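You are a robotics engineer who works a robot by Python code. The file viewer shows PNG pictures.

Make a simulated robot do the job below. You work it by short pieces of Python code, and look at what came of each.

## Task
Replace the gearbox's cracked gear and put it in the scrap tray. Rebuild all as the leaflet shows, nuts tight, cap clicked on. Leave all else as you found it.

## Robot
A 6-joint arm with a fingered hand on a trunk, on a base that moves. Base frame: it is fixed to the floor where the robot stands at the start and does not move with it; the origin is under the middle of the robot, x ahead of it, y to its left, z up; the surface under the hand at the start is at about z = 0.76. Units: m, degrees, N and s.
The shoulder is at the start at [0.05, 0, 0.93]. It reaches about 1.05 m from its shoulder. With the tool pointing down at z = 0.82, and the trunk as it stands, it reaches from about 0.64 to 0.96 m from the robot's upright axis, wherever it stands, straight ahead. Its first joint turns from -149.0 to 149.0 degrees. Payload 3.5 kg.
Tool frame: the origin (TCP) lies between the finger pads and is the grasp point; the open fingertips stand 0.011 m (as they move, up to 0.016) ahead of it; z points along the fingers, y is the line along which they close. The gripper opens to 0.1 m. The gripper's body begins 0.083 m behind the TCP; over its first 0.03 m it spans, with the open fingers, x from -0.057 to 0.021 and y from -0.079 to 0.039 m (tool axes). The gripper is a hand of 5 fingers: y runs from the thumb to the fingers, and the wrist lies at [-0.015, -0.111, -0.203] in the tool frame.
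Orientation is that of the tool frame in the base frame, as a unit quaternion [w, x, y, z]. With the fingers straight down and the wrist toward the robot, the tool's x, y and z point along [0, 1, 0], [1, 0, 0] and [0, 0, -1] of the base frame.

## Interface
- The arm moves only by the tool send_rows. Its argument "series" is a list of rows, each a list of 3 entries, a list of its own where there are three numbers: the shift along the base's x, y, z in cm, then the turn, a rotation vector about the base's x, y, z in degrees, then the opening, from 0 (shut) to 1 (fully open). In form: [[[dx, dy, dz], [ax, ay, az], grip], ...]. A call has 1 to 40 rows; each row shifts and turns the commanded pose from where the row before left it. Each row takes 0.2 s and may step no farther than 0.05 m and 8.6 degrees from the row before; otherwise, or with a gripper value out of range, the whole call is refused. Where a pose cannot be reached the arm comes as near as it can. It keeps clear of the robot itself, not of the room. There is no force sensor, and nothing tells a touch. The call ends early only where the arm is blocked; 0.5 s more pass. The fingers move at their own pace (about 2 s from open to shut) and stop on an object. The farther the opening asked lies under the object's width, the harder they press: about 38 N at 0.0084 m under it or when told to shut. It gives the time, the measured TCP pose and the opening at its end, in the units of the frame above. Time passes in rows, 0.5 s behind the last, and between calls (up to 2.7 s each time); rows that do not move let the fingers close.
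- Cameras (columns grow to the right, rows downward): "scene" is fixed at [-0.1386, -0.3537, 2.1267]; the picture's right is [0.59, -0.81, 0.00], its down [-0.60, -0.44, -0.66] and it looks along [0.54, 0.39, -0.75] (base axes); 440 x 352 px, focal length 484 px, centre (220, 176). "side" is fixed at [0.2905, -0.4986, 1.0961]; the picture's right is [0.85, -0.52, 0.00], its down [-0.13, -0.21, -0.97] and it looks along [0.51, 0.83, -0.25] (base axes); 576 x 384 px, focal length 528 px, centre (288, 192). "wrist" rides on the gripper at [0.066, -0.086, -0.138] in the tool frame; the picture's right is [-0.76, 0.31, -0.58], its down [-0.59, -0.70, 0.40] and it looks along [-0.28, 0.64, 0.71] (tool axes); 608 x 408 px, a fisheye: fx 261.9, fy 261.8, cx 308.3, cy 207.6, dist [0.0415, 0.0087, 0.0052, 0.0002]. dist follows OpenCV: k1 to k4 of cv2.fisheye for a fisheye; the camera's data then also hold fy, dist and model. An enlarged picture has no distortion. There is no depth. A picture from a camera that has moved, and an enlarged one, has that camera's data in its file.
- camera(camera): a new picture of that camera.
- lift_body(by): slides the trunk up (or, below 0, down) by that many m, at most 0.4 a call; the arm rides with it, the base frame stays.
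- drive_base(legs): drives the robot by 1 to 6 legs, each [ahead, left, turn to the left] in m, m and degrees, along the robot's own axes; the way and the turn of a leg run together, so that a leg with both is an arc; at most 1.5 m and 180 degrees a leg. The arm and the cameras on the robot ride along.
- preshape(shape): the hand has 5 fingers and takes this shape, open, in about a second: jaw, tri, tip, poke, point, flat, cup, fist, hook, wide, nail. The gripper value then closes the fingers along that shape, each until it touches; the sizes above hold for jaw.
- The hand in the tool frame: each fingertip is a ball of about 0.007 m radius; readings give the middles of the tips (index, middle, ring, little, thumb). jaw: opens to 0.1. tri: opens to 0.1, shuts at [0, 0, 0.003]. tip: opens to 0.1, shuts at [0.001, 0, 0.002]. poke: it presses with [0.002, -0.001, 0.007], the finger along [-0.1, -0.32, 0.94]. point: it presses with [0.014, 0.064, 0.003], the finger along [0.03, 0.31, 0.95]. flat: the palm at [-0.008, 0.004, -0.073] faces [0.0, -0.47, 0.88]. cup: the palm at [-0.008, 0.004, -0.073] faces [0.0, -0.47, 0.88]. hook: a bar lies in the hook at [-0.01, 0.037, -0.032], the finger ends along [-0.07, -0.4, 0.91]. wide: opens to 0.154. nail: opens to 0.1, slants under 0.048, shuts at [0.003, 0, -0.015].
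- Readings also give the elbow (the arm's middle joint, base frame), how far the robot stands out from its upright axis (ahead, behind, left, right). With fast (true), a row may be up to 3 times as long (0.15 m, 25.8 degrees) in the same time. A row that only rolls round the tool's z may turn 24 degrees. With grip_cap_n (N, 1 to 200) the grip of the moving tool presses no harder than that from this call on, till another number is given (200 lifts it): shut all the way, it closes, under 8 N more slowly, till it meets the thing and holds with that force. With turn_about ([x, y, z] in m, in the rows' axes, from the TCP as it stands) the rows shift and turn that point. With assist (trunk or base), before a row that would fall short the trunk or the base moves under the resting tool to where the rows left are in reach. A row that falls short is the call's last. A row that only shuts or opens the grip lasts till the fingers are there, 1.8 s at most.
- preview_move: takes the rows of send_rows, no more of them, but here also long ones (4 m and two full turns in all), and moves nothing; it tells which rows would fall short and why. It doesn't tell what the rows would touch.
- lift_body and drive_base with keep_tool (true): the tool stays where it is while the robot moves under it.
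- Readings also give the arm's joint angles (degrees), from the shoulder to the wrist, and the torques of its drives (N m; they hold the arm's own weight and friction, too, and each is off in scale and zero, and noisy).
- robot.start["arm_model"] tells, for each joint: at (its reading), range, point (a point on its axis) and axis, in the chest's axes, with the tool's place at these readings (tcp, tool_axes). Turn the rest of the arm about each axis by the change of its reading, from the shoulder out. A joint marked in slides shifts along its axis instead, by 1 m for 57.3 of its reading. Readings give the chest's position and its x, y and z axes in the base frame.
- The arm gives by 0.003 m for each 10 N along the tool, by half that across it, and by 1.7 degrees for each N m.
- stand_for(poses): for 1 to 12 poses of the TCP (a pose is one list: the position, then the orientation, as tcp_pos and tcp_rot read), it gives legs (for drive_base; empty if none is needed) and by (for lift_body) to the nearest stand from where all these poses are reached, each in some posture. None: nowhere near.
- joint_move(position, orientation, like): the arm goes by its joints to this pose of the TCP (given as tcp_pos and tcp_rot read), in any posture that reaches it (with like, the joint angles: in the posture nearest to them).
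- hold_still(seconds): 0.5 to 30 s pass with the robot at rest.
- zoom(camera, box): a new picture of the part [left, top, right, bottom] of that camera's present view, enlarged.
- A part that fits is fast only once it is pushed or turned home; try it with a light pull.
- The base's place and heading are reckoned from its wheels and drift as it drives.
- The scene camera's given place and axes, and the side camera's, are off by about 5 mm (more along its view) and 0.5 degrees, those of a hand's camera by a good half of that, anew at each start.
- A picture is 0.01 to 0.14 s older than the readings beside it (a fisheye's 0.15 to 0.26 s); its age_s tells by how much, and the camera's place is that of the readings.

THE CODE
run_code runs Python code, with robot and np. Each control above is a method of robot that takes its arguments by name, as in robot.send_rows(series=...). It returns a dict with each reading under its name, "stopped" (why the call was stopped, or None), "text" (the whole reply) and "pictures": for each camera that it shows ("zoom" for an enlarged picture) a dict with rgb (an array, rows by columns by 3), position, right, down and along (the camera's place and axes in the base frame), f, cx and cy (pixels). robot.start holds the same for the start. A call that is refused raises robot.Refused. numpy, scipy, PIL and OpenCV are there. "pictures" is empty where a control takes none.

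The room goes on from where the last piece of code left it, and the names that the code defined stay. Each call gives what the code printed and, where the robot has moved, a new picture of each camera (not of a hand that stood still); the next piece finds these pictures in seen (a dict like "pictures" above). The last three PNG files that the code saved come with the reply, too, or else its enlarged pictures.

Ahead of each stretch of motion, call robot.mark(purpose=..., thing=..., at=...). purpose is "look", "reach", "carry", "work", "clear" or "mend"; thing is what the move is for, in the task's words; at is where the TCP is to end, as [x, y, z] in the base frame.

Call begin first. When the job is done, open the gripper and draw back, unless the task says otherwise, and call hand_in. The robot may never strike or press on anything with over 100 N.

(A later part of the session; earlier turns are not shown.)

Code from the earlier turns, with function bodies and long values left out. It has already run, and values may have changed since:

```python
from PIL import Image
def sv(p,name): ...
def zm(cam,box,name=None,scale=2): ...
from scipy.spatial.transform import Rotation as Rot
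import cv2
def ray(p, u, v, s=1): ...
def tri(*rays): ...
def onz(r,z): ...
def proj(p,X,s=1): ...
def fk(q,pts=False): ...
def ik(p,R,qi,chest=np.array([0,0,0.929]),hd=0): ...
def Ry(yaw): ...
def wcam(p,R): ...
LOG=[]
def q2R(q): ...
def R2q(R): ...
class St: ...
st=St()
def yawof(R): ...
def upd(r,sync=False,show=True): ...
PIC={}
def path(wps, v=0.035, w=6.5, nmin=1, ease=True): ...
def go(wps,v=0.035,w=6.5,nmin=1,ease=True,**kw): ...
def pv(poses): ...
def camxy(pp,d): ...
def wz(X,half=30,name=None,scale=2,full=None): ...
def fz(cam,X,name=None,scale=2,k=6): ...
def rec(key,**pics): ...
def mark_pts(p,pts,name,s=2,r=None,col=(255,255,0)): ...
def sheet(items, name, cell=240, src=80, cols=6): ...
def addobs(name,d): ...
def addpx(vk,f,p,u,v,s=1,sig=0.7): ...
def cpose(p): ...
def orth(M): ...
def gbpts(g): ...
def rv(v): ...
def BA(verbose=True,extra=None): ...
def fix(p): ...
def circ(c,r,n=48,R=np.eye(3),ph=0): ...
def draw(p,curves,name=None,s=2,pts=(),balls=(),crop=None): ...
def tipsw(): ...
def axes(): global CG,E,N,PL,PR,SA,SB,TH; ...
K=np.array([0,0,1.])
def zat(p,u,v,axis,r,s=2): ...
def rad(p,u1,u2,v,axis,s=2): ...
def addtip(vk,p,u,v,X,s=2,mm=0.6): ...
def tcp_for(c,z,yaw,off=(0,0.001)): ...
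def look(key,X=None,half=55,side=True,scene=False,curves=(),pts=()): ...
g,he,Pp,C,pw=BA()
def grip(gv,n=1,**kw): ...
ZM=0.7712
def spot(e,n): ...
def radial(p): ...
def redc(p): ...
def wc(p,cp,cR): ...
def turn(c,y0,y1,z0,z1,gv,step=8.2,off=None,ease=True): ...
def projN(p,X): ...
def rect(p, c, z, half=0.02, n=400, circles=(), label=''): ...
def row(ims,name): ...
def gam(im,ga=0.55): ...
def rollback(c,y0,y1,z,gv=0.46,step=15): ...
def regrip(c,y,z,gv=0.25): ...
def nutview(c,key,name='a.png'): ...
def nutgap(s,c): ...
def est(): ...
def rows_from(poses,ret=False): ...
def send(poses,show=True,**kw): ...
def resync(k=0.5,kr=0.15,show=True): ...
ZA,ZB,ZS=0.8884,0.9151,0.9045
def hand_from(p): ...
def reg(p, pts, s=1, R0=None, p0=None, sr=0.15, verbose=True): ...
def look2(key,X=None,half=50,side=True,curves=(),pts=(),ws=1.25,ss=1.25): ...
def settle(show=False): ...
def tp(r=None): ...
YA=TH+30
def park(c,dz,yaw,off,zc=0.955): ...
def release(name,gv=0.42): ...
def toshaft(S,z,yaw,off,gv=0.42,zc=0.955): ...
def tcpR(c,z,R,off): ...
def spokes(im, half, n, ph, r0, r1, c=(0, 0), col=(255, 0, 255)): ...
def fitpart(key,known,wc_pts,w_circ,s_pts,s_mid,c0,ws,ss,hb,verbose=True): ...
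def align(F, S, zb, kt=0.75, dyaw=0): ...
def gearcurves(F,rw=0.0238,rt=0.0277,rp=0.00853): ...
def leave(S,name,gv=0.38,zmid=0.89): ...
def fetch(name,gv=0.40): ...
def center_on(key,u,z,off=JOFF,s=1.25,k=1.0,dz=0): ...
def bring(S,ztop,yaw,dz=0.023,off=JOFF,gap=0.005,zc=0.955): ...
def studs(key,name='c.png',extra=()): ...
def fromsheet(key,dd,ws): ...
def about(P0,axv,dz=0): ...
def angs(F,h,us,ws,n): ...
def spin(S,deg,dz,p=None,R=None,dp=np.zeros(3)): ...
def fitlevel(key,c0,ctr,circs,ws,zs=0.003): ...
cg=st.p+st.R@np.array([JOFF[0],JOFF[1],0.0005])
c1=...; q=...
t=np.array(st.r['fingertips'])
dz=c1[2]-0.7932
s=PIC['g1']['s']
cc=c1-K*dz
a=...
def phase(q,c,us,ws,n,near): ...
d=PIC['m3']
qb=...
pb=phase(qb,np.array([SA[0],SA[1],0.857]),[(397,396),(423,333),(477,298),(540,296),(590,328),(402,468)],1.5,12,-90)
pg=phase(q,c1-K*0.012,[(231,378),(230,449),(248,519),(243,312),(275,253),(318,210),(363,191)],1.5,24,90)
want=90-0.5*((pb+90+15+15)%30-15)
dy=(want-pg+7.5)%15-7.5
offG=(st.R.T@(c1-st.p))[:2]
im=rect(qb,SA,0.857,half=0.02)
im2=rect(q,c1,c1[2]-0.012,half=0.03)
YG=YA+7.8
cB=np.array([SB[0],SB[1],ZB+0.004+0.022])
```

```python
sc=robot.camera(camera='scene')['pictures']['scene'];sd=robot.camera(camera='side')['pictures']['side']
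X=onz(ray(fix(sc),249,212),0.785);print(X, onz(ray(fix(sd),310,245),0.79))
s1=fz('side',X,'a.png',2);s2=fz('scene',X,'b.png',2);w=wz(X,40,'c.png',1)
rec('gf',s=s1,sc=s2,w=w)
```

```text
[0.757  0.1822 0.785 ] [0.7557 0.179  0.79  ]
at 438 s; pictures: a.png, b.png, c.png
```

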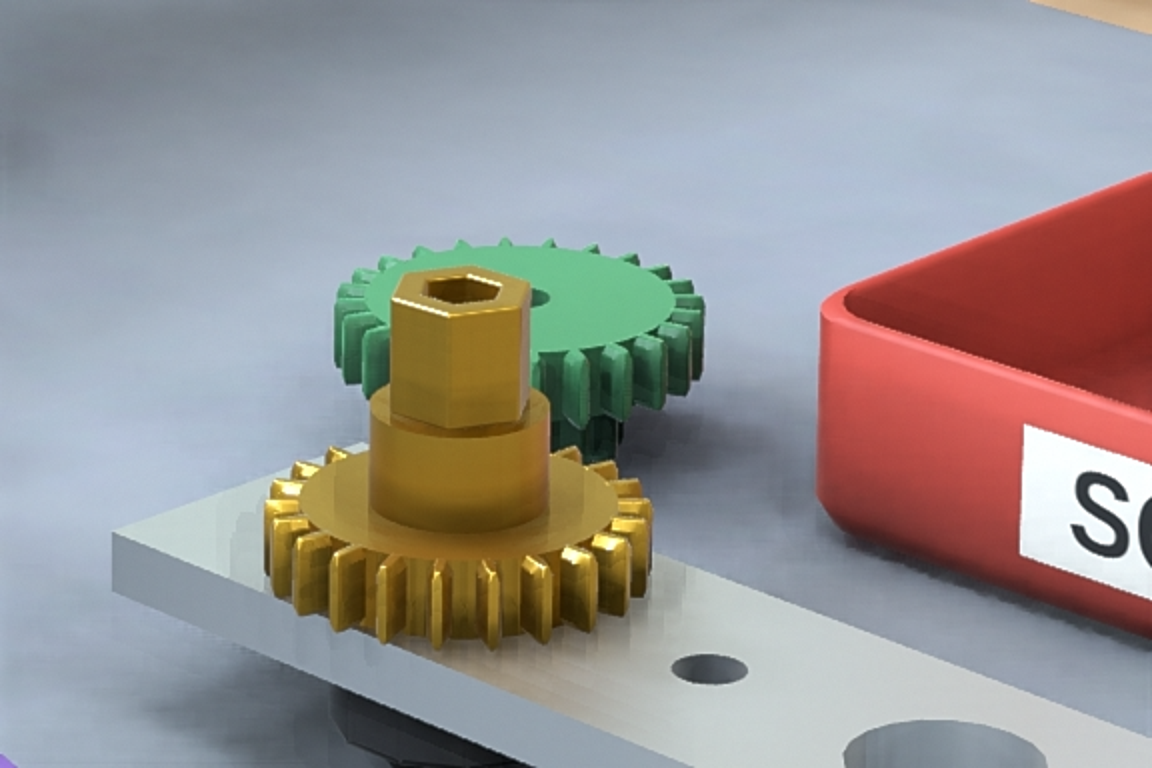

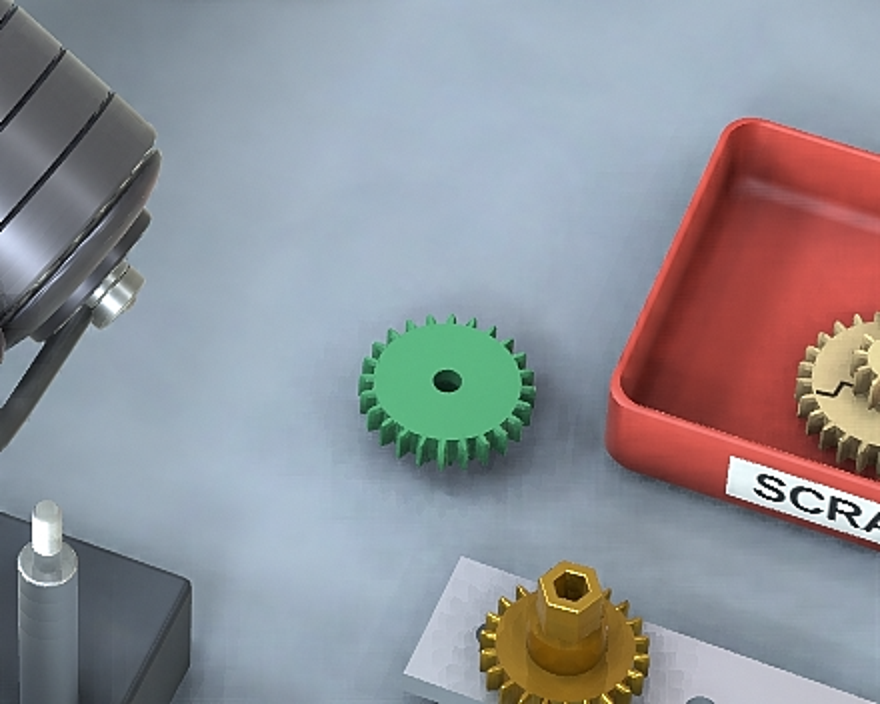

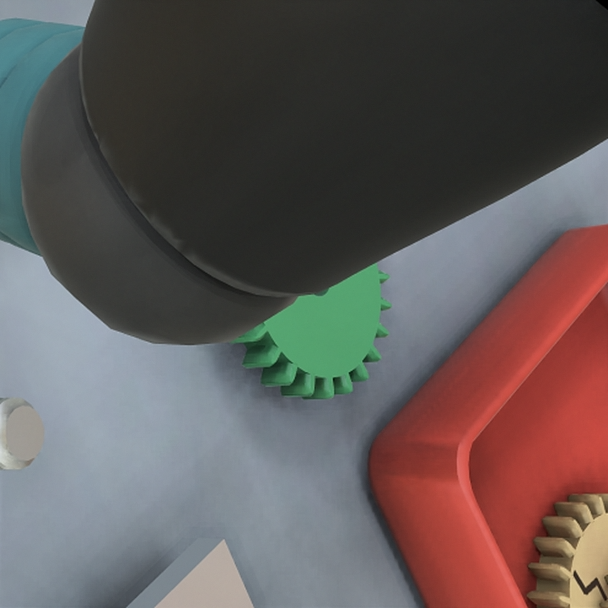

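```python
am=robot.start['arm_model'];print(am)
print(st.r.keys());print({k:st.r[k] for k in st.r if k not in('text','pictures')})
seenw=set()
for i,r_ in enumerate(LOG):
    t=np.array(r_['fingertips'])
    if t[2,2]<-0.01 and round(r_['width'],2) not in seenw:
        seenw.add(round(r_['width'],2));print(i,r_['width'],(t*1000).round(0).tolist())
```

```text
{'at': [14.96, 112.91, 0.0, 9.13, 9.17, -77.01, -14.12], 'range': [[-147.0, 147.0], [38.0, 138.0], [0.0, 0.0], [0.0, 19.0], [-164.0, 164.0], [-115.0, 115.0], [-172.0, 172.0]], 'point': [[0.0505, -0.0003, -0.1297], [0.0505, -0.0003, 0.0003], [0.371, -0.086, 0.1402], [0.5307, -0.1287, 0.2099], [0.5307, -0.1287, 0.2099], [0.6197, -0.1525, 0.2488], [0.6588, -0.1525, 0.1968]], 'axis': [[-0.0006, 0.0003, -1.0], [-0.2582, -0.9661, -0.0002], [0.0, 0.0, 0.0], [0.8901, -0.238, 0.3887], [0.8901, -0.238, 0.3887], [-0.1951, -0.9697, -0.147], [0.6014, 0.0002, -0.799]], 'slides': [False, False, False, True, False, False, False], 'tcp': [0.7308, -0.1374, 0.0458], 'tool_axes': [[0.0001, 1.0, 0.0003], [1.0, -0.0001, -0.0005], [-0.0005, 0.0003, -1.0]]}
dict_keys(['stopped', 'text', 't', 'tcp_pos', 'tcp_rot', 'width', 'shape', 'fingertips', 'joint angles', 'joint torques', 'elbow', 'trunk travel left (down, up)', 'robot x, y, heading', 'stands out', 'chest position', 'chest axes', 'pictures'])
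{'stopped': None, 't': 437.7, 'tcp_pos': [0.5654, 0.2576, 0.9436], 'tcp_rot': [-0.001, 0.336, 0.942, 0.0], 'width': 0.0169, 'shape': 'jaw', 'fingertips': [[0.0065, 0.0166, 0.0037], [-0.0109, 0.0171, 0.0037], [-0.0268, 0.0175, -0.0004], [-0.0422, 0.0203, -0.012], [0.0, -0.017, 0.0031]], 'joint angles': [-4.6, 89.7, 0.0, 4.4, 28.7, -65.2, -52.8], 'joint torques': [1.11, 13.71, 1.34, -2.01, 0.57, 0.55, 0.0], 'elbow': [0.4088, 0.1544, 1.1478], 'trunk travel left (down, up)': [-0.645, 0.065], 'robot x, y, heading': [-0.0951, 0.1218, -0.2], 'stands out': [0.726, 0.342, 0.31, 0.31], 'chest position': [-0.0978, 0.1198, 1.1491], 'chest axes': [[1.0, -0.0027, 0.0006], [0.0027, 1.0, -0.0008], [-0.0006, 0.0008, 1.0]]}
3 0.0999 [[9.0, 55.0, -1.0], [-9.0, 57.0, 4.0], [-25.0, -16.0, -37.0], [-35.0, -13.0, -40.0], [0.0, -58.0, 3.0]]
4 0.0592 [[8.0, 31.0, 6.0], [-9.0, 34.0, 4.0], [-24.0, -17.0, -43.0], [-33.0, -16.0, -52.0], [1.0, -28.0, 3.0]]
5 0.0516 [[8.0, 32.0, 4.0], [-10.0, 32.0, 3.0], [-24.0, -17.0, -41.0], [-33.0, -16.0, -49.0], [-1.0, -33.0, 3.0]]
6 0.0385 [[9.0, 26.0, 5.0], [-9.0, 26.0, 3.0], [-24.0, -17.0, -41.0], [-33.0, -16.0, -49.0], [-0.0, -27.0, 3.0]]
7 0.016 [[8.0, 18.0, 4.0], [-9.0, 11.0, 3.0], [-23.0, -18.0, -43.0], [-33.0, -17.0, -51.0], [0.0, -13.0, 2.0]]
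8 0.0109 [[9.0, 21.0, 4.0], [-9.0, 2.0, 0.0], [-24.0, -19.0, -55.0], [-32.0, -18.0, -63.0], [-0.0, -9.0, -0.0]]
9 0.0 [[5.0, 9.0, 2.0], [-10.0, -3.0, 1.0], [-24.0, -18.0, -44.0], [-32.0, -16.0, -53.0], [2.0, 1.0, 0.0]]
18 0.0273 [[9.0, 18.0, 4.0], [-8.0, 17.0, 3.0], [-23.0, -19.0, -54.0], [-32.0, -17.0, -61.0], [1.0, -24.0, 3.0]]
102 0.0705 [[9.0, 41.0, 4.0], [-9.0, 42.0, 4.0], [-24.0, -16.0, -41.0], [-33.0, -16.0, -48.0], [-0.0, -43.0, 3.0]]
at 438 s; pictures: none, as the robot has not moved
```

```python
def en(X): X=np.array(X);return np.array([(X[:2]-CG[:2])@E[:2],(X[:2]-CG[:2])@N[:2]])
d=PIC['gf'];Xs=onz(ray(fix(d['sc']),447,380,2),0.7932);Xd=onz(ray(fix(d['s']),520,298,2),0.7932);print(Xs,Xd,en(Xs),en(Xd))
GF=Xs.copy()
# top view from the scene camera
p=fix(sc);big=zm('scene',[140,160,340,320]);big=fix(big)
def topv(p,z,c,half,n=900):
    im=rect(p,c,z,half=half,n=n);k=n/2/half;ce=en(c)
    for v in np.arange(-0.6,0.6,0.05):
        x=int(n/2-k*(v-ce[0]));y=int(n/2-k*(v-ce[1]))
        cv2.line(im,(x,0),(x,12),(255,255,0),1);cv2.putText(im,'%.2f'%v,(x-14,26),0,0.4,(255,255,0),1);cv2.line(im,(0,y),(12,y),(255,255,0),1);cv2.putText(im,'%.2f'%v,(14,y+4),0,0.4,(255,255,0),1)
    return im
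Image.fromarray(topv(big,ZM,spot(-0.17,0.07),0.33)).save('a.png')
print(g if 'g' in globals() else None)
sd2=zm('side',[110,100,470,340],'b.png',2);rec('over',s=sd2,sc=big)
```

```text
[0.756  0.1818 0.7932] [0.7557 0.1812 0.7932] [-0.1333  0.1647] [-0.1338  0.1644]
[ 0.5659  0.2755  0.8894  0.2225  0.0801  0.0983  0.0221  0.0161  0.0181
 -0.0179  0.0323]
at 438 s; pictures: a.png, b.png
```

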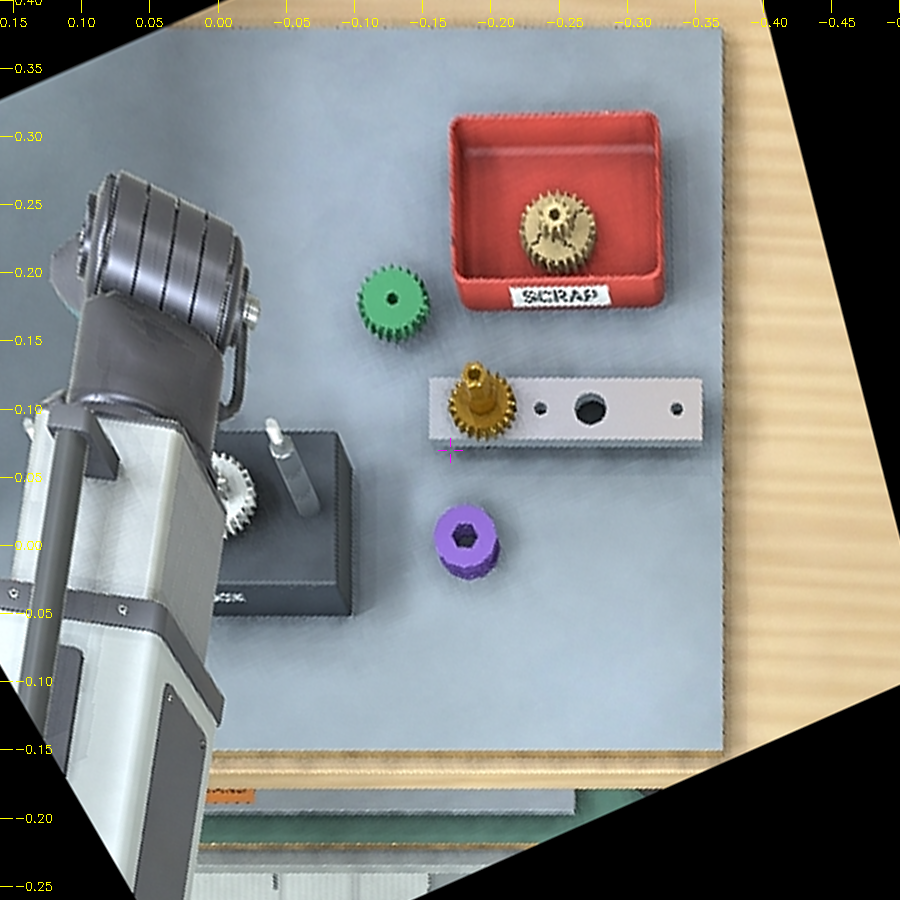

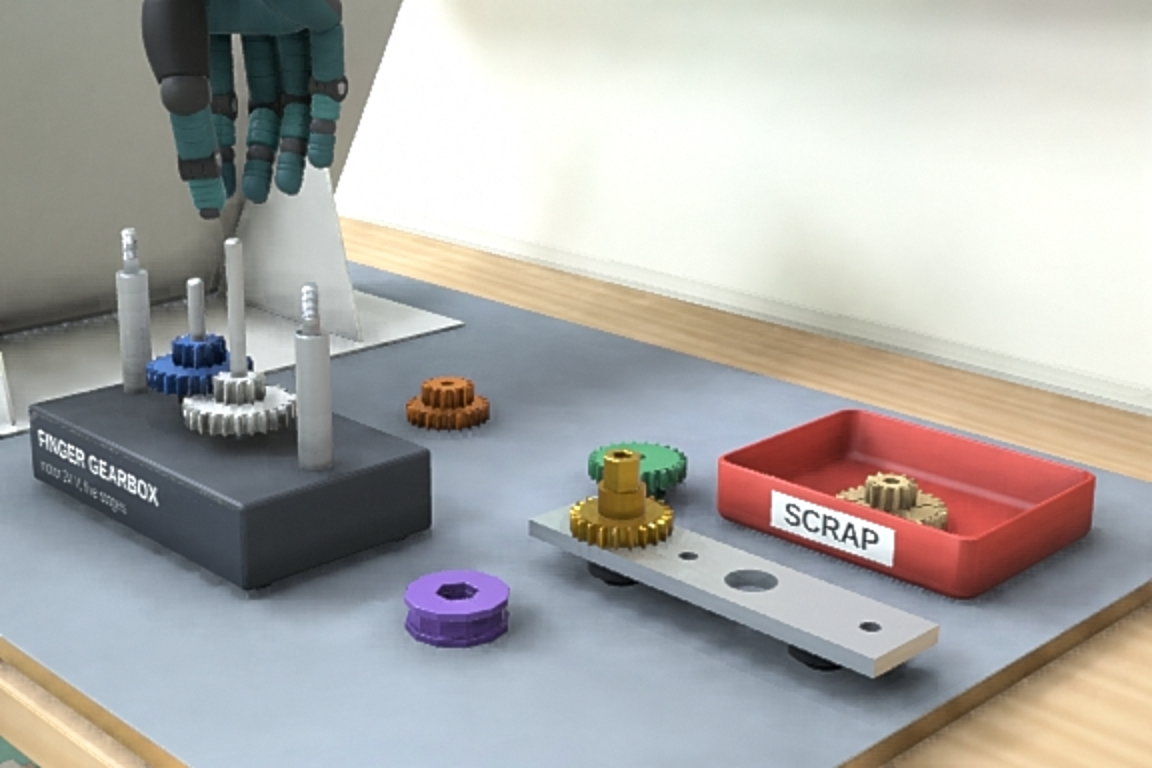

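```python
GF=np.array([0.7559,0.1815,0.7882])
robot.mark(purpose='mend',thing='green gear',at=list(GF))
r=robot.preshape(shape='tip');upd(r);st.g=1.0;print(np.array(r['fingertips'])*1000)
s=zm('side',[60,0,300,200]);rec('tip',s=s)
t=np.array(r['fingertips'])
draw(s,[],'a.png',s=2,balls=[st.p+st.R@x for x in t],pts=[st.p+st.R@np.array(x) for x in[(0.066,-0.086,-0.138),(-0.015,-0.111,-0.203),(-0.015,-0.072,-0.151)]])
s2=zm('scene',[150,160,260,248],'b.png',2)
```

```text
t 438.6 stopped None tcp [0.5654 0.2576 0.9436] yaw 50.7 z [-0.0019  0.0007 -1.    ] w 0.0999 | err mm [-0.4 -1.9  2.3] rot [0.04 0.1  0.19] 
   tq [0.91, 13.77, 1.18, -1.36, 0.56, 0.47, 0.0] q [-4.6, 89.7, 0.0, 4.4, 28.7, -65.2, -52.8]
[[  0.7  55.7   0.6]
 [ -9.5 -10.6 -29.8]
 [-24.2 -14.6 -36.1]
 [-35.  -14.5 -41.9]
 [  0.1 -57.4   3.4]]
at 439 s; pictures: scene, wrist, side, a.png, b.png
```

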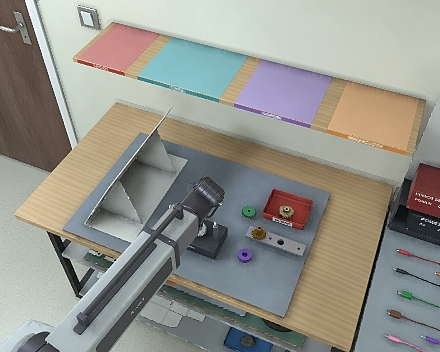

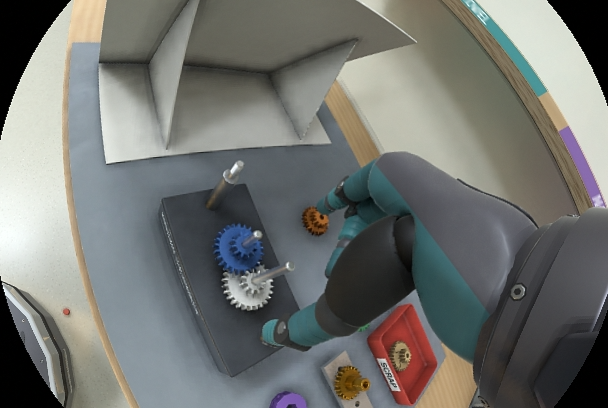

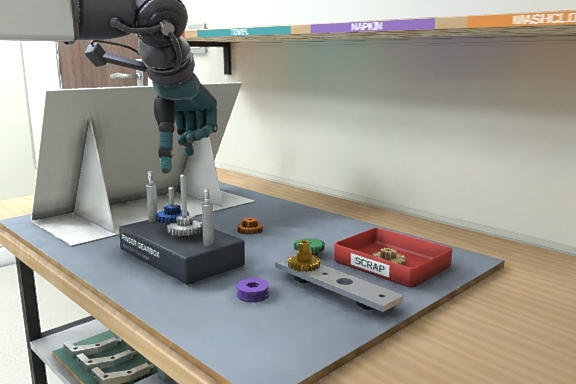

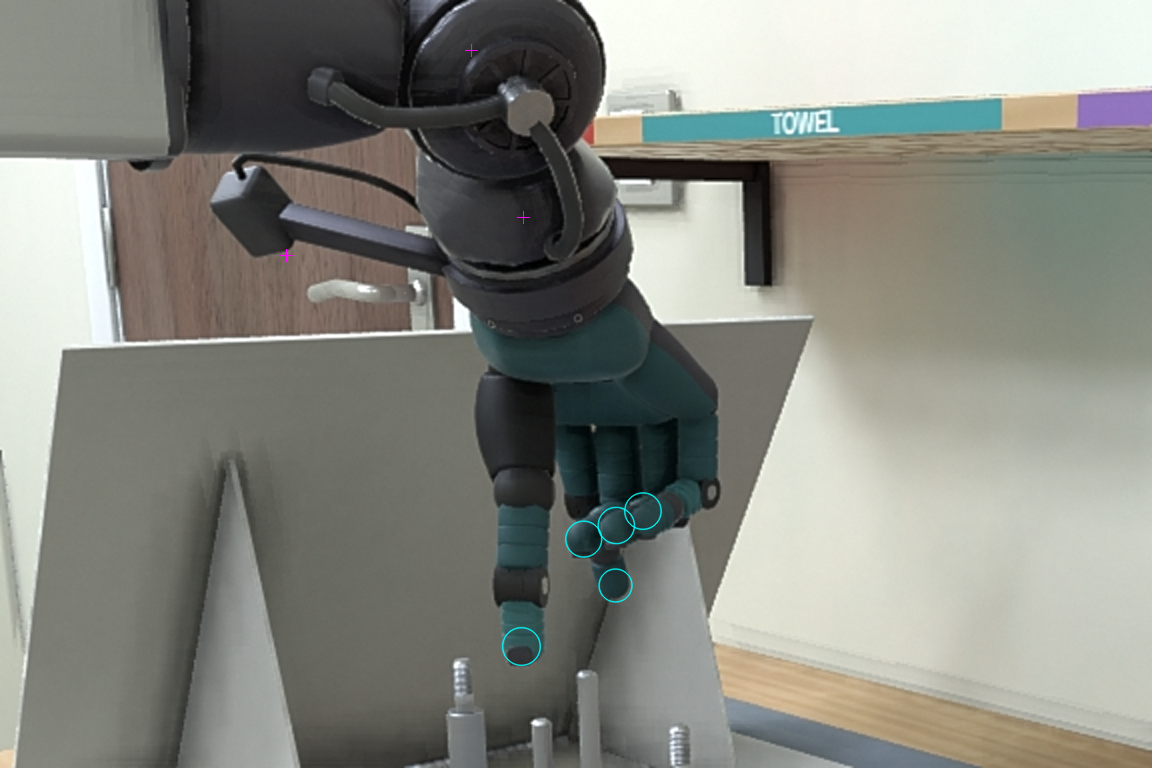

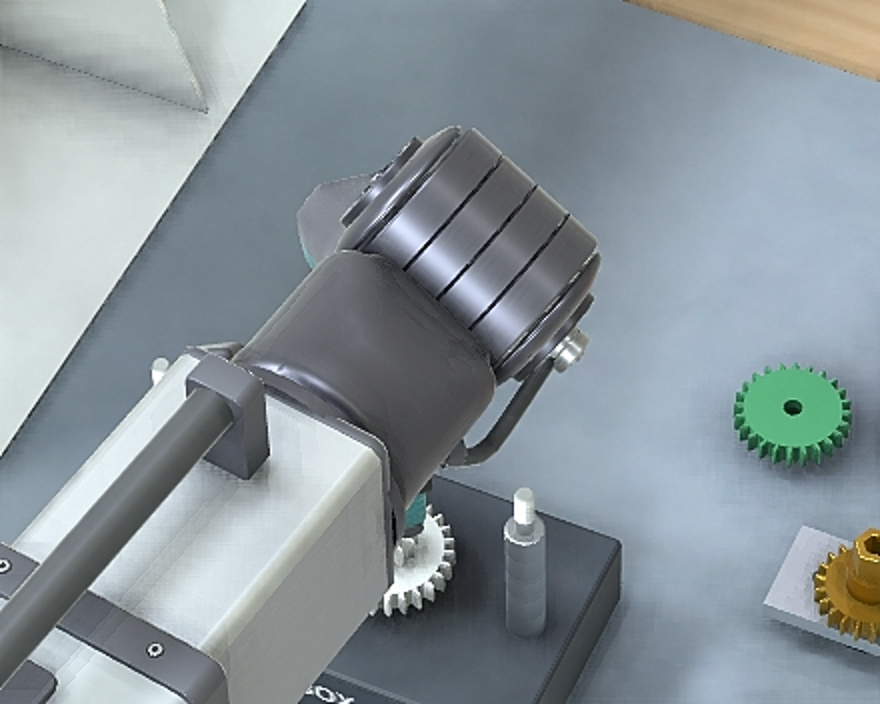

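```python
CH=np.array(st.r['chest position'])
def sdbox(X,lo,hi):
    c=(np.array(lo)+hi)/2;h=(np.array(hi)-lo)/2;q_=np.abs(X-c)-h
    return np.linalg.norm(np.maximum(q_,0),axis=1)+np.minimum(q_.max(1),0)
def sdcyl(X,e,n,r,z1):
    a=np.hypot(X[:,0]-e,X[:,1]-n)-r;b=X[:,2]-z1;return np.hypot(np.maximum(a,0),np.maximum(b,0))+np.minimum(np.maximum(a,b),0)
OBS={'table':lambda X:sdbox(X,[-0.6,-0.168,0.6],[0.8,0.5,ZM]),'box':lambda X:sdbox(X,[-0.10,-0.055,0.7],[0.10,0.055,0.816]),
 'PL':lambda X:sdcyl(X,0.08,0,0.008,0.9045),'PR':lambda X:sdcyl(X,-0.08,0,0.008,0.9045),'B':lambda X:sdcyl(X,-0.018,0,0.004,0.9151),'A':lambda X:sdcyl(X,0.018,0,0.004,0.8884),
 'gears':lambda X:sdbox(X,[-0.046,-0.028,0.7],[0.046,0.028,0.857]),
 'tray':lambda X:sdbox(X,[-0.33,0.172,0.7],[-0.175,0.295,0.803]),'plate':lambda X:sdbox(X,[-0.357,0.063,0.7],[-0.158,0.107,0.7955]),
 'yel':lambda X:np.minimum(sdcyl(X,-0.201,0.083,0.024,0.805),sdcyl(X,-0.201,0.083,0.012,0.833)),'pul':lambda X:sdcyl(X,-0.185,-0.003,0.023,0.787),
 'ora':lambda X:sdcyl(X,0.03,0.175,0.025,0.7935),'leaf':lambda X:sdbox(X,[0.215,-0.15,0.7],[0.45,0.33,1.04]),'shelf':lambda X:sdbox(X,[-0.6,0.27,1.125],[0.8,0.6,1.16])}
def handsph(w):
    h=w/2+0.007
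    S=[(0,-h,0.003,0.009),(0,-h-0.012,-0.02,0.011),(0,-0.058,-0.055,0.013),(0,-0.055,-0.08,0.016),(0,-0.045,-0.10,0.018),
       (0.001,h,0.002,0.009),(0.004,h+0.01,-0.02,0.01),(0.008,0.045,-0.045,0.01),(0.01,0.035,-0.065,0.01),
       (-0.01,-0.011,-0.032,0.008),(-0.024,-0.015,-0.038,0.008),(-0.034,-0.015,-0.044,0.008),(-0.01,0.032,-0.04,0.009),(-0.03,0.032,-0.04,0.009),(-0.049,0.03,-0.046,0.009),(-0.042,0.008,-0.043,0.008),(-0.048,0.026,-0.066,0.009),
       (-0.043,0.018,-0.087,0.015),(0.008,0.018,-0.09,0.015),(-0.04,-0.02,-0.11,0.017),(0.005,-0.02,-0.11,0.017),(-0.015,-0.045,-0.122,0.038),(-0.015,-0.072,-0.151,0.042),(-0.015,-0.111,-0.203,0.062),
       (0.071,-0.097,-0.150,0.023),(0.04,-0.075,-0.145,0.012)]
    return np.array(S)
def toen(X): return np.c_[(X[:,:2]-CG[:2])@E[:2],(X[:,:2]-CG[:2])@N[:2],X[:,2]]
def clear(p,R,w=0.065,ch=None,skip=(),extra=None):
    ch=CH if ch is None else ch
    S=handsph(w);X=p+S[:,:3]@R.T;r=S[:,3];W=p+R@np.array([-0.015,-0.111,-0.203]);sh=ch+[0.05,0,0];u=(sh-W)/np.linalg.norm(sh-W)
    ds=np.r_[0.04,0.08,np.arange(0.14,0.5,0.03)];X=np.r_[X,W+ds[:,None]*u];r=np.r_[r,np.where(ds<0.1,0.045,0.062)]
    Y=toen(X);best=(9,None,None)
    for k_,f_ in OBS.items():
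        if k_ in skip: continue
        d_=f_(Y)-r
        if k_=='table': d_[[0,5]]+=0.01
        i=d_.argmin()
        if d_[i]<best[0]: best=(d_[i],k_,i)
    return best
def Rt(yaw,al): return Ry(yaw)@Rot.from_euler('y',-al,degrees=True).as_matrix()
print(Rt(0,60).round(2))
def ikbest(p,R,ch=None,qs=None):
    ch=CH if ch is None else ch;out=[]
    for qi in qs or [st.q,[0,100,0,8,90,-60,0],[0,100,0,8,-90,-60,0],[0,100,0,8,0,60,0]]:
        q_,e_=ik(p,R,qi,ch)
        if e_<2e-3 and not any(np.abs(q_-o).max()<2 for o in out): out.append(q_.round(0))
    return out
for dzc in(0,0.06):
  ch=CH+K*dzc
  for sgn in(1,-1):
    for yaw in range(-180,180,15):
        best=None
        for al in range(65,24,-5):
            c_=clear(GF,Rt(yaw,sgn*al),0.07,ch)
            if c_[0]>0.005: best=(al,c_);break
        if best and best[0]>=45:
            qs_=ikbest(GF,Rt(yaw,sgn*best[0]),ch)
            if qs_: print(dzc,sgn,yaw,best[0],round(best[1][0]*1000),best[1][1:],[x.astype(int).tolist() for x in qs_])
```

```text
[[ 0.    1.    0.  ]
 [ 0.5   0.   -0.87]
 [-0.87  0.   -0.5 ]]
0 1 75 60 6 ('plate', np.int64(1)) [[-3, 61, 0, 10, -19, 27, -23]]
0 1 90 45 5 ('yel', np.int64(3)) [[3, 67, 0, 11, 99, -29, -142], [3, 67, 0, 11, -81, 29, 38]]
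0 -1 -105 45 6 ('table', np.int64(14)) [[-14, 77, 0, 17, 148, 77, -1]]
0.06 1 75 60 6 ('plate', np.int64(1)) [[-3, 57, 0, 12, -17, 31, -26]]
0.06 1 90 45 5 ('yel', np.int64(3)) [[3, 62, 0, 12, 106, -30, -151], [3, 62, 0, 12, -74, 30, 29]]
0.06 -1 -105 45 6 ('table', np.int64(14)) [[-14, 73, 0, 18, 147, 74, 2]]
at 439 s; pictures: none, as the robot has not moved
```

```python
def clears(p,R,w=0.065,ch=None):
    out={}
    for k_ in OBS:
        c_=clear(p,R,w,ch,skip=[x for x in OBS if x!=k_])
        if c_[0]<0.025: out[k_]=(round(c_[0]*1000),int(c_[2]))
    return out
for yaw in(62,66,70,74,78):
    for al in(57,60): print(yaw,al,clears(GF,Rt(yaw,al),0.066),[x.astype(int).tolist() for x in ikbest(GF,Rt(yaw,al))])
print()
for (e_,n_) in[(-0.04,0.175),(-0.03,0.22),(-0.05,0.24),(-0.26,-0.03),(-0.28,-0.02)]:
    p=spot(e_,n_)*[1,1,0]+K*0.798
    for yaw in range(-120,61,15):
        R=Rt(yaw,-58);c_=clear(p,R,0.07,skip=['table'])
        if c_[0]>0.008:
            qs_=ikbest(p,R)
            if qs_: print(e_,n_,yaw,clears(p,R,0.07),[x.astype(int).tolist() for x in qs_])
```

```text
62 57 {'table': (15, 6), 'box': (-23, 24), 'PR': (-25, 23), 'gears': (23, 23), 'tray': (24, 0), 'plate': (1, 1), 'yel': (17, 1)} [[-8, 62, 0, 10, 23, 24, -59]]
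62 60 {'table': (8, 24), 'box': (-24, 24), 'PR': (-25, 23), 'gears': (15, 23), 'tray': (24, 0), 'plate': (0, 1), 'yel': (17, 1)} [[-8, 62, 0, 10, 21, 27, -58]]
66 57 {'table': (15, 6), 'box': (-10, 24), 'PR': (-14, 23), 'tray': (21, 0), 'plate': (3, 1), 'yel': (16, 2)} [[-6, 62, 0, 10, 10, 23, -47]]
66 60 {'table': (8, 24), 'box': (-11, 24), 'PR': (-14, 23), 'tray': (21, 0), 'plate': (2, 1), 'yel': (15, 2)} [[-6, 61, 0, 10, 9, 26, -47]]
70 57 {'table': (15, 6), 'box': (3, 24), 'PR': (-2, 23), 'tray': (19, 0), 'plate': (5, 1), 'yel': (12, 2), 'pul': (24, 24)} [[-5, 62, 0, 10, -5, 22, -34]]
70 60 {'table': (8, 24), 'box': (3, 24), 'PR': (-3, 23), 'tray': (19, 0), 'plate': (4, 1), 'yel': (11, 2), 'pul': (21, 24)} [[-5, 61, 0, 10, -4, 26, -36]]
74 57 {'table': (15, 6), 'box': (16, 20), 'PR': (10, 23), 'tray': (16, 0), 'plate': (7, 1), 'yel': (8, 2), 'pul': (14, 24)} [[-3, 62, 0, 10, -19, 23, -22]]
74 60 {'table': (8, 24), 'box': (10, 20), 'PR': (9, 23), 'tray': (16, 0), 'plate': (7, 1), 'yel': (7, 2), 'pul': (9, 24)} [[-3, 61, 0, 10, -16, 27, -25]]
78 57 {'table': (15, 6), 'box': (17, 20), 'PR': (22, 23), 'tray': (13, 0), 'plate': (10, 2), 'yel': (6, 2), 'pul': (5, 24)} [[-1, 62, 0, 10, -31, 25, -11]]
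78 60 {'table': (8, 24), 'box': (11, 20), 'PR': (21, 23), 'tray': (13, 0), 'plate': (7, 2), 'yel': (4, 2), 'pul': (0, 24)} [[-2, 62, 0, 10, -27, 29, -16]]

-0.04 0.175 30 {'table': (1, 14), 'tray': (11, 19), 'yel': (14, 23)} [[1, 76, 0, 19, 41, -71, 14]]
-0.05 0.24 -15 {'table': (1, 14), 'PR': (14, 27), 'tray': (16, 17), 'yel': (9, 23)} [[-4, 76, 0, 16, 26, -42, 61]]
-0.26 -0.03 -105 {'table': (1, 14), 'pul': (10, 0)} [[-2, 70, 0, 5, 138, 57, 3]]
-0.26 -0.03 -90 {'table': (1, 14), 'pul': (9, 0)} [[1, 69, 0, 3, -38, -45, 167], [1, 69, 0, 3, 142, 45, -13]]
-0.26 -0.03 -75 {'table': (1, 14), 'pul': (12, 0)} [[6, 69, 0, 2, -26, -34, 143], [6, 69, 0, 2, 154, 34, -37]]
-0.26 -0.03 -60 {'table': (1, 14), 'pul': (20, 0)} [[11, 69, 0, 2, -3, -29, 108]]
-0.26 -0.03 -45 {'table': (1, 14)} [[16, 69, 0, 3, 21, -32, 72]]
-0.26 -0.03 -30 {'table': (1, 14)} [[20, 70, 0, 4, 34, -42, 46]]
-0.26 -0.03 -15 {'table': (1, 14)} [[22, 71, 0, 6, 40, -53, 29]]
-0.26 -0.03 0 {'table': (1, 14)} [[24, 73, 0, 9, 42, -64, 17]]
-0.26 -0.03 15 {'table': (1, 14)} [[24, 74, 0, 11, 41, -74, 6]]
-0.26 -0.03 30 {'table': (1, 14)} [[23, 75, 0, 13, 39, -84, -4]]
-0.26 -0.03 45 {'table': (1, 14), 'plate': (14, 17), 'pul': (21, 5)} [[22, 75, 0, 15, 36, -93, -14]]
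-0.28 -0.02 -105 {'table': (1, 14), 'pul': (16, 1)} [[0, 71, 0, 6, 138, 56, 1]]
-0.28 -0.02 -90 {'table': (1, 14), 'pul': (19, 1)} [[3, 70, 0, 4, -37, -44, 164], [3, 70, 0, 4, 143, 44, -16]]
-0.28 -0.02 -75 {'table': (1, 14), 'pul': (25, 0)} [[8, 69, 0, 3, -24, -34, 140], [8, 69, 0, 3, 156, 34, -40]]
-0.28 -0.02 -60 {'table': (1, 14)} [[13, 69, 0, 3, -1, -30, 105]]
-0.28 -0.02 -45 {'table': (1, 14)} [[17, 70, 0, 4, 22, -34, 70]]
-0.28 -0.02 -30 {'table': (1, 14)} [[21, 71, 0, 5, 35, -43, 46]]
-0.28 -0.02 -15 {'table': (1, 14)} [[24, 72, 0, 7, 40, -54, 29]]
-0.28 -0.02 0 {'table': (1, 14)} [[25, 73, 0, 10, 42, -65, 16]]
-0.28 -0.02 15 {'table': (1, 14), 'plate': (25, 6)} [[25, 74, 0, 12, 41, -75, 5]]
-0.28 -0.02 30 {'table': (1, 14), 'plate': (23, 6)} [[24, 75, 0, 14, 39, -85, -5]]
at 439 s; pictures: none, as the robot has not moved
```

```python
PC=np.array([0.0005,0,0.0035])
RP=Rt(74.5,58.5);PP=GF-RP@PC
def jpath(q0_,q1_,n=20,w=0.1):
    out=[]
    for t_ in np.linspace(0,1,n+1):
        a,b=fk(q0_+(q1_-q0_)*t_);out.append((a+CH,b))
    return out
qh=ik(PP+K*0.09,RP,[-3,61,0,10,-17,26,-24],CH)[0];print(qh.round(1))
for p,R in jpath(st.q,qh,12): c_=clear(p,R,0.1);print(p.round(3),round(c_[0]*1000),c_[1:])
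for dz in(0.09,0.06,0.04,0.02,0.01,0): print(dz,clears(PP+K*dz,RP,0.066))
GP=spot(-0.26,-0.02)*[1,1,0]+K*0.80;RQ=Rt(-10,-59)
qq=ik(GP+K*0.07,RQ,[22,71,0,6,40,-53,29],CH)[0];print(qq.round(1))
for p,R in jpath(qh,qq,12): c_=clear(p,R,0.055);print(p.round(3),round(c_[0]*1000),c_[1:])
ps=[(p+(st.p-jpath(st.q,qh,1)[0][0])*(1-i/24),R,0.7) for i,(p,R) in enumerate(jpath(st.q,qh,24))][1:]
print(robot.preview_move(series=rows_from(ps))['text'])
```

```text
[ -2.9  69.4   0.    7.9 -25.7  18.3 -14.9]
[0.566 0.26  0.943] 27 ('PR', np.int64(0))
[0.592 0.242 0.926] 14 ('PR', np.int64(0))
[0.617 0.224 0.913] 24 ('PR', np.int64(0))
[0.64  0.206 0.902] 48 ('PR', np.int64(0))
[0.661 0.19  0.893] 65 ('PR', np.int64(9))
[0.681 0.177 0.888] 56 ('yel', np.int64(0))
[0.698 0.166 0.885] 48 ('yel', np.int64(0))
[0.714 0.158 0.883] 45 ('yel', np.int64(0))
[0.728 0.155 0.883] 44 ('yel', np.int64(0))
[0.739 0.156 0.883] 45 ('yel', np.int64(0))
[0.747 0.16  0.883] 43 ('PR', np.int64(24))
[0.752 0.169 0.882] 38 ('PR', np.int64(24))
[0.753 0.182 0.88 ] 33 ('PR', np.int64(25))
0.09 {}
0.06 {'PR': (24, 22)}
0.04 {'PR': (15, 22)}
0.02 {'box': (18, 24), 'PR': (12, 22), 'tray': (19, 0), 'plate': (19, 1), 'yel': (17, 2)}
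0.01 {'table': (24, 24), 'box': (17, 24), 'PR': (12, 23), 'tray': (18, 0), 'plate': (11, 1), 'yel': (16, 1), 'pul': (20, 24)}
0 {'table': (14, 24), 'box': (14, 20), 'PR': (10, 23), 'tray': (18, 0), 'plate': (5, 1), 'yel': (9, 2), 'pul': (13, 24)}
[ 22.7  78.4   0.    6.5  39.5 -61.8  30. ]
[0.753 0.182 0.88 ] 33 ('PR', np.int64(25))
[0.751 0.142 0.869] 36 ('yel', np.int64(1))
[0.745 0.107 0.856] 24 ('yel', np.int64(1))
[0.735 0.078 0.844] 29 ('plate', np.int64(0))
[0.722 0.054 0.833] 16 ('plate', np.int64(0))
[0.707 0.036 0.825] 8 ('plate', np.int64(0))
[0.691 0.024 0.819] 20 ('plate', np.int64(0))
[0.676 0.016 0.817] 21 ('plate', np.int64(5))
[0.66  0.012 0.818] 22 ('plate', np.int64(5))
[0.645 0.011 0.824] 28 ('plate', np.int64(5))
[0.631 0.013 0.835] 41 ('plate', np.int64(5))
[0.617 0.015 0.85 ] 59 ('plate', np.int64(5))
[0.604 0.017 0.87 ] 71 ('table', np.int64(14))
every row is in reach
fingertips at the last pose, as now bent (base frame): [[0.768, 0.234, 0.881], [0.731, 0.177, 0.905], [0.732, 0.171, 0.921], [0.733, 0.172, 0.933], [0.742, 0.125, 0.879]]
at 439 s; pictures: scene, wrist, side
```

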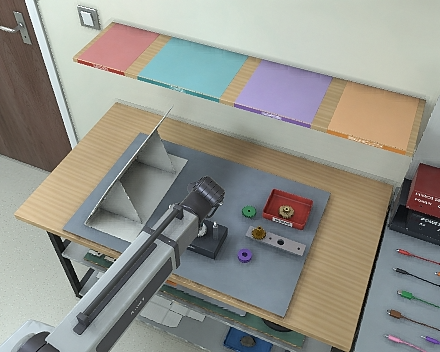

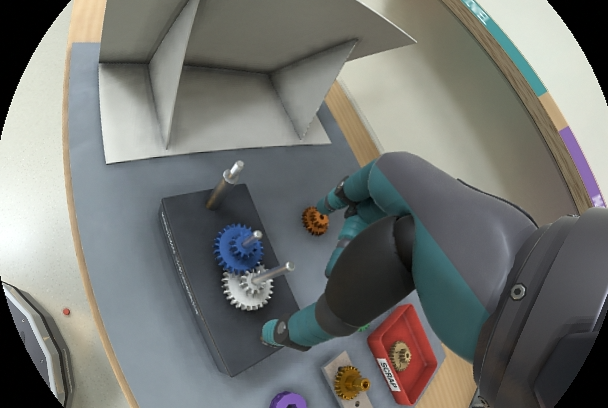

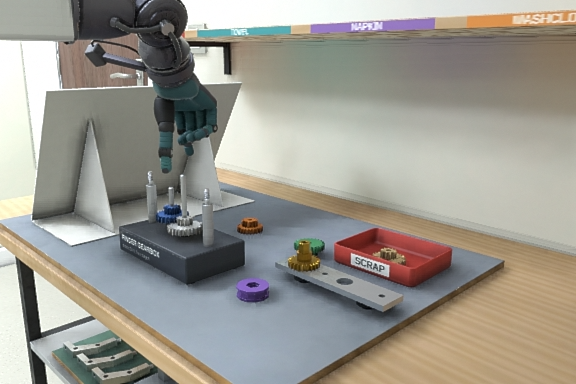

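```python
def jarc(q0_,q1_,pe,Re,n,bump,g0,g1):
    a0,b0=fk(q0_);a1,b1=fk(q1_);e0=st.p-(a0+CH);e1=pe-(a1+CH)
    r0=Rot.from_matrix(st.R@b0.T).as_rotvec();r1=Rot.from_matrix(Re@b1.T).as_rotvec()
    wt=np.ones(n);wt[0]=wt[-1]=0.4;wt[1]=wt[-2]=0.75;out=[]
    for t_ in np.cumsum(wt)/wt.sum():
        q_=q0_+(q1_-q0_)*t_;q_[1]+=bump*np.sin(np.pi*t_);a,b=fk(q_)
        out.append((a+CH+e0*(1-t_)+e1*t_,rv(r0*(1-t_)+r1*t_)@b,g0+(g1-g0)*min(1,t_*2)))
    return out
qh=ik(PP+K*0.08,RP,[-3,61,0,10,-17,26,-24],CH)[0]
ps=jarc(st.q.copy(),qh,PP+K*0.08,RP,20,3.0,1.0,0.68)+[(PP+K*z,RP,0.68) for z in(0.068,0.05,0.034,0.023,0.018)]
print([round(clear(p,R,g_*0.1)[0]*1000) for p,R,g_ in ps]);print([round(p[2],3) for p,R,g_ in ps])
rr=rows_from(ps);print(max(np.linalg.norm(x[0]) for x in rr),max(np.linalg.norm(x[1]) for x in rr))
pr=robot.preview_move(series=rr);print(pr['text'][:200])
if 'every row is in reach' in pr['text'] and min(clear(p,R,g_*0.1)[0] for p,R,g_ in ps)>0.008:
    robot.mark(purpose='mend',thing='green gear',at=list(PP))
    r=send(ps);settle(True);print(tp())
    look2('f0',GF+K*0.008,half=55,curves=[circ(GF+K*0.005,0.0215),circ(GF+K*0.005,0.0042)],ws=1.5,ss=1.5)
```

```text
[43, 29, 18, 16, 24, 39, 56, 69, 81, 82, 79, 70, 58, 46, 35, 27, 24, 28, 31, 31, 29, 19, 14, 12, 12]
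[np.float64(0.939), np.float64(0.935), np.float64(0.93), np.float64(0.927), np.float64(0.925), np.float64(0.923), np.float64(0.922), np.float64(0.921), np.float64(0.92), np.float64(0.918), np.float64(0.917), np.float64(0.914), np.float64(0.911), np.float64(0.907), np.float64(0.902), np.float64(0.896), np.float64(0.889), np.float64(0.881), np.float64(0.874), np.float64(0.87), np.float64(0.858), np.float64(0.84), np.float64(0.824), np.float64(0.813), np.float64(0.808)]
2.2410042391749285 5.098009415448347
every row is in reach
fingertips at the last pose, as now bent (base frame): [[0.768, 0.234, 0.809], [0.731, 0.177, 0.833], [0.732, 0.171, 0.849], [0.733, 0.172, 0.861], [0.742, 0.125, 0.807]]
t 444.1 stopped None tcp [0.7543 0.1801 0.8107] yaw 74.6 z [ 0.8211 -0.2298 -0.5225] w 0.0683 | err mm [ 1.1 -2.1  2.3] rot [-0.29  0.08  0.05] 
   tq [1.13, 15.16, 1.09, -10.02, 0.46, 0.0, 0.05] q [-0.1, 70.2, 0.0, 9.9, 73.3, -24.6, -153.1]
t 444.6 stopped None tcp [0.7542 0.1801 0.8107] yaw 74.6 z [ 0.8211 -0.2298 -0.5225] w 0.0683 | err mm [ 1.  -2.1  2.3] rot [-0.29  0.08  0.05] 
   tq [0.95, 15.43, 1.2, -9.62, 0.47, 0.06, 0.04] q [-0.1, 70.2, 0.0, 9.9, 73.1, -24.6, -153.0]
w 68.3 idx [ 0.8 40.9  3.3] mid [ -9.2 -12.2 -31.8] th [  0.3 -42.3   2.6]
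at 445 s; pictures: scene, wrist, side, a.png, b.png
```

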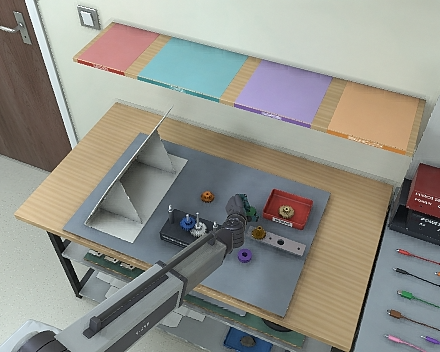

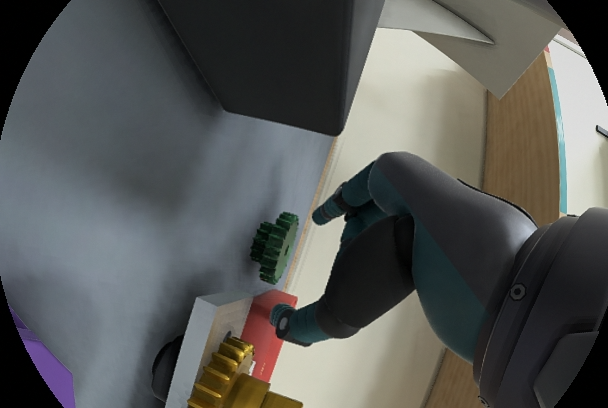

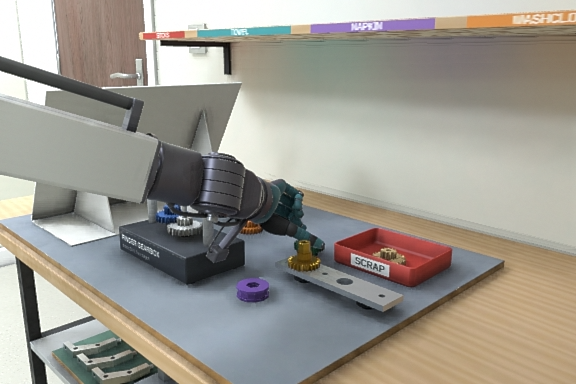

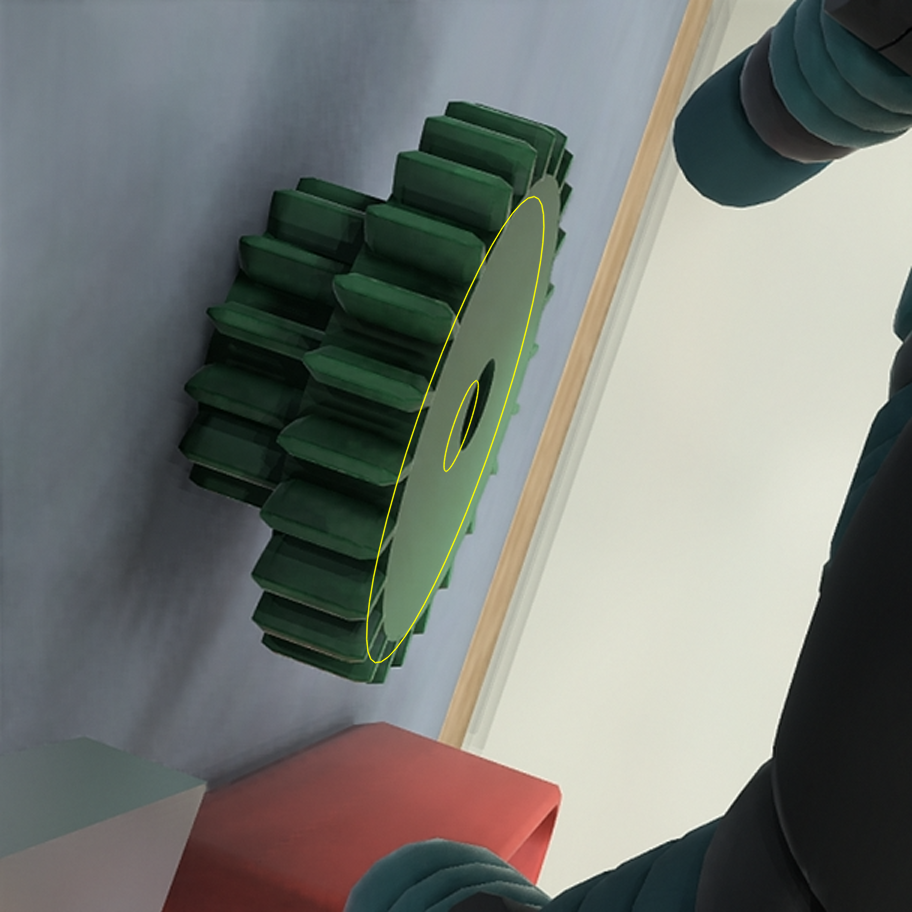

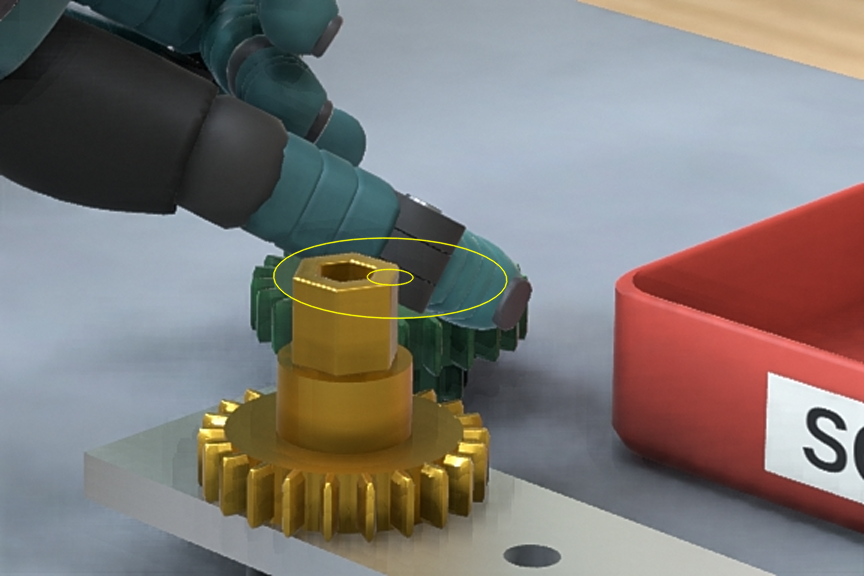

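```python
print({k:st.r[k] for k in ['chest position','elbow','trunk travel left (down, up)','robot x, y, heading','chest axes']})
a,b,pts=fk(st.q,True);ch=np.array(st.r['chest position']);print(a+ch,np.degrees(Rot.from_matrix(b@st.R.T).as_rotvec()),pts[5]+ch,st.p+st.R@np.array([-0.015,-0.111,-0.203]))
print(ikbest(st.p,st.R,ch,[st.q,[-3,61,0,10,-17,26,-24]]))
q,c=fitlevel('f0',GF+K*0.005,[(0,(478,404))],[],1.5)
draw(q,[circ(c,0.0215),circ(c,0.0042),circ(c-K*0.0015,0.026),circ(c-K*0.0085,0.026),circ(c-K*0.0205,0.015)],'a.png',s=1.5)
print(clears(PP,RP,0.066,ch))
zm('side',[130,130,370,290],'b.png',2);zm('scene',[180,170,290,258],'c.png',2);
```

```text
{'chest position': [-0.0976, 0.1197, 1.1491], 'elbow': [0.475, 0.1165, 0.9623], 'trunk travel left (down, up)': [-0.645, 0.065], 'robot x, y, heading': [-0.095, 0.1218, -0.2], 'chest axes': [[1.0, -0.0027, 0.0005], [0.0027, 1.0, -0.0007], [-0.0005, 0.0007, 1.0]]}
[0.7551 0.1839 0.8079] [-35.2505   9.9292  22.6381] [0.567  0.1204 0.9278] [0.5643 0.1194 0.9273]
[array([ -3.,  63.,   0.,  10., -20.,  24., -21.])]
shift [4.54 3.49 0.  ] in tool [ 9.75  4.61 13.24] res [ 0. -0.  0.]
{'table': (14, 24), 'box': (14, 20), 'PR': (10, 23), 'tray': (18, 0), 'plate': (5, 1), 'yel': (9, 2), 'pul': (13, 24)}
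at 445 s; pictures: a.png, b.png, c.png
```

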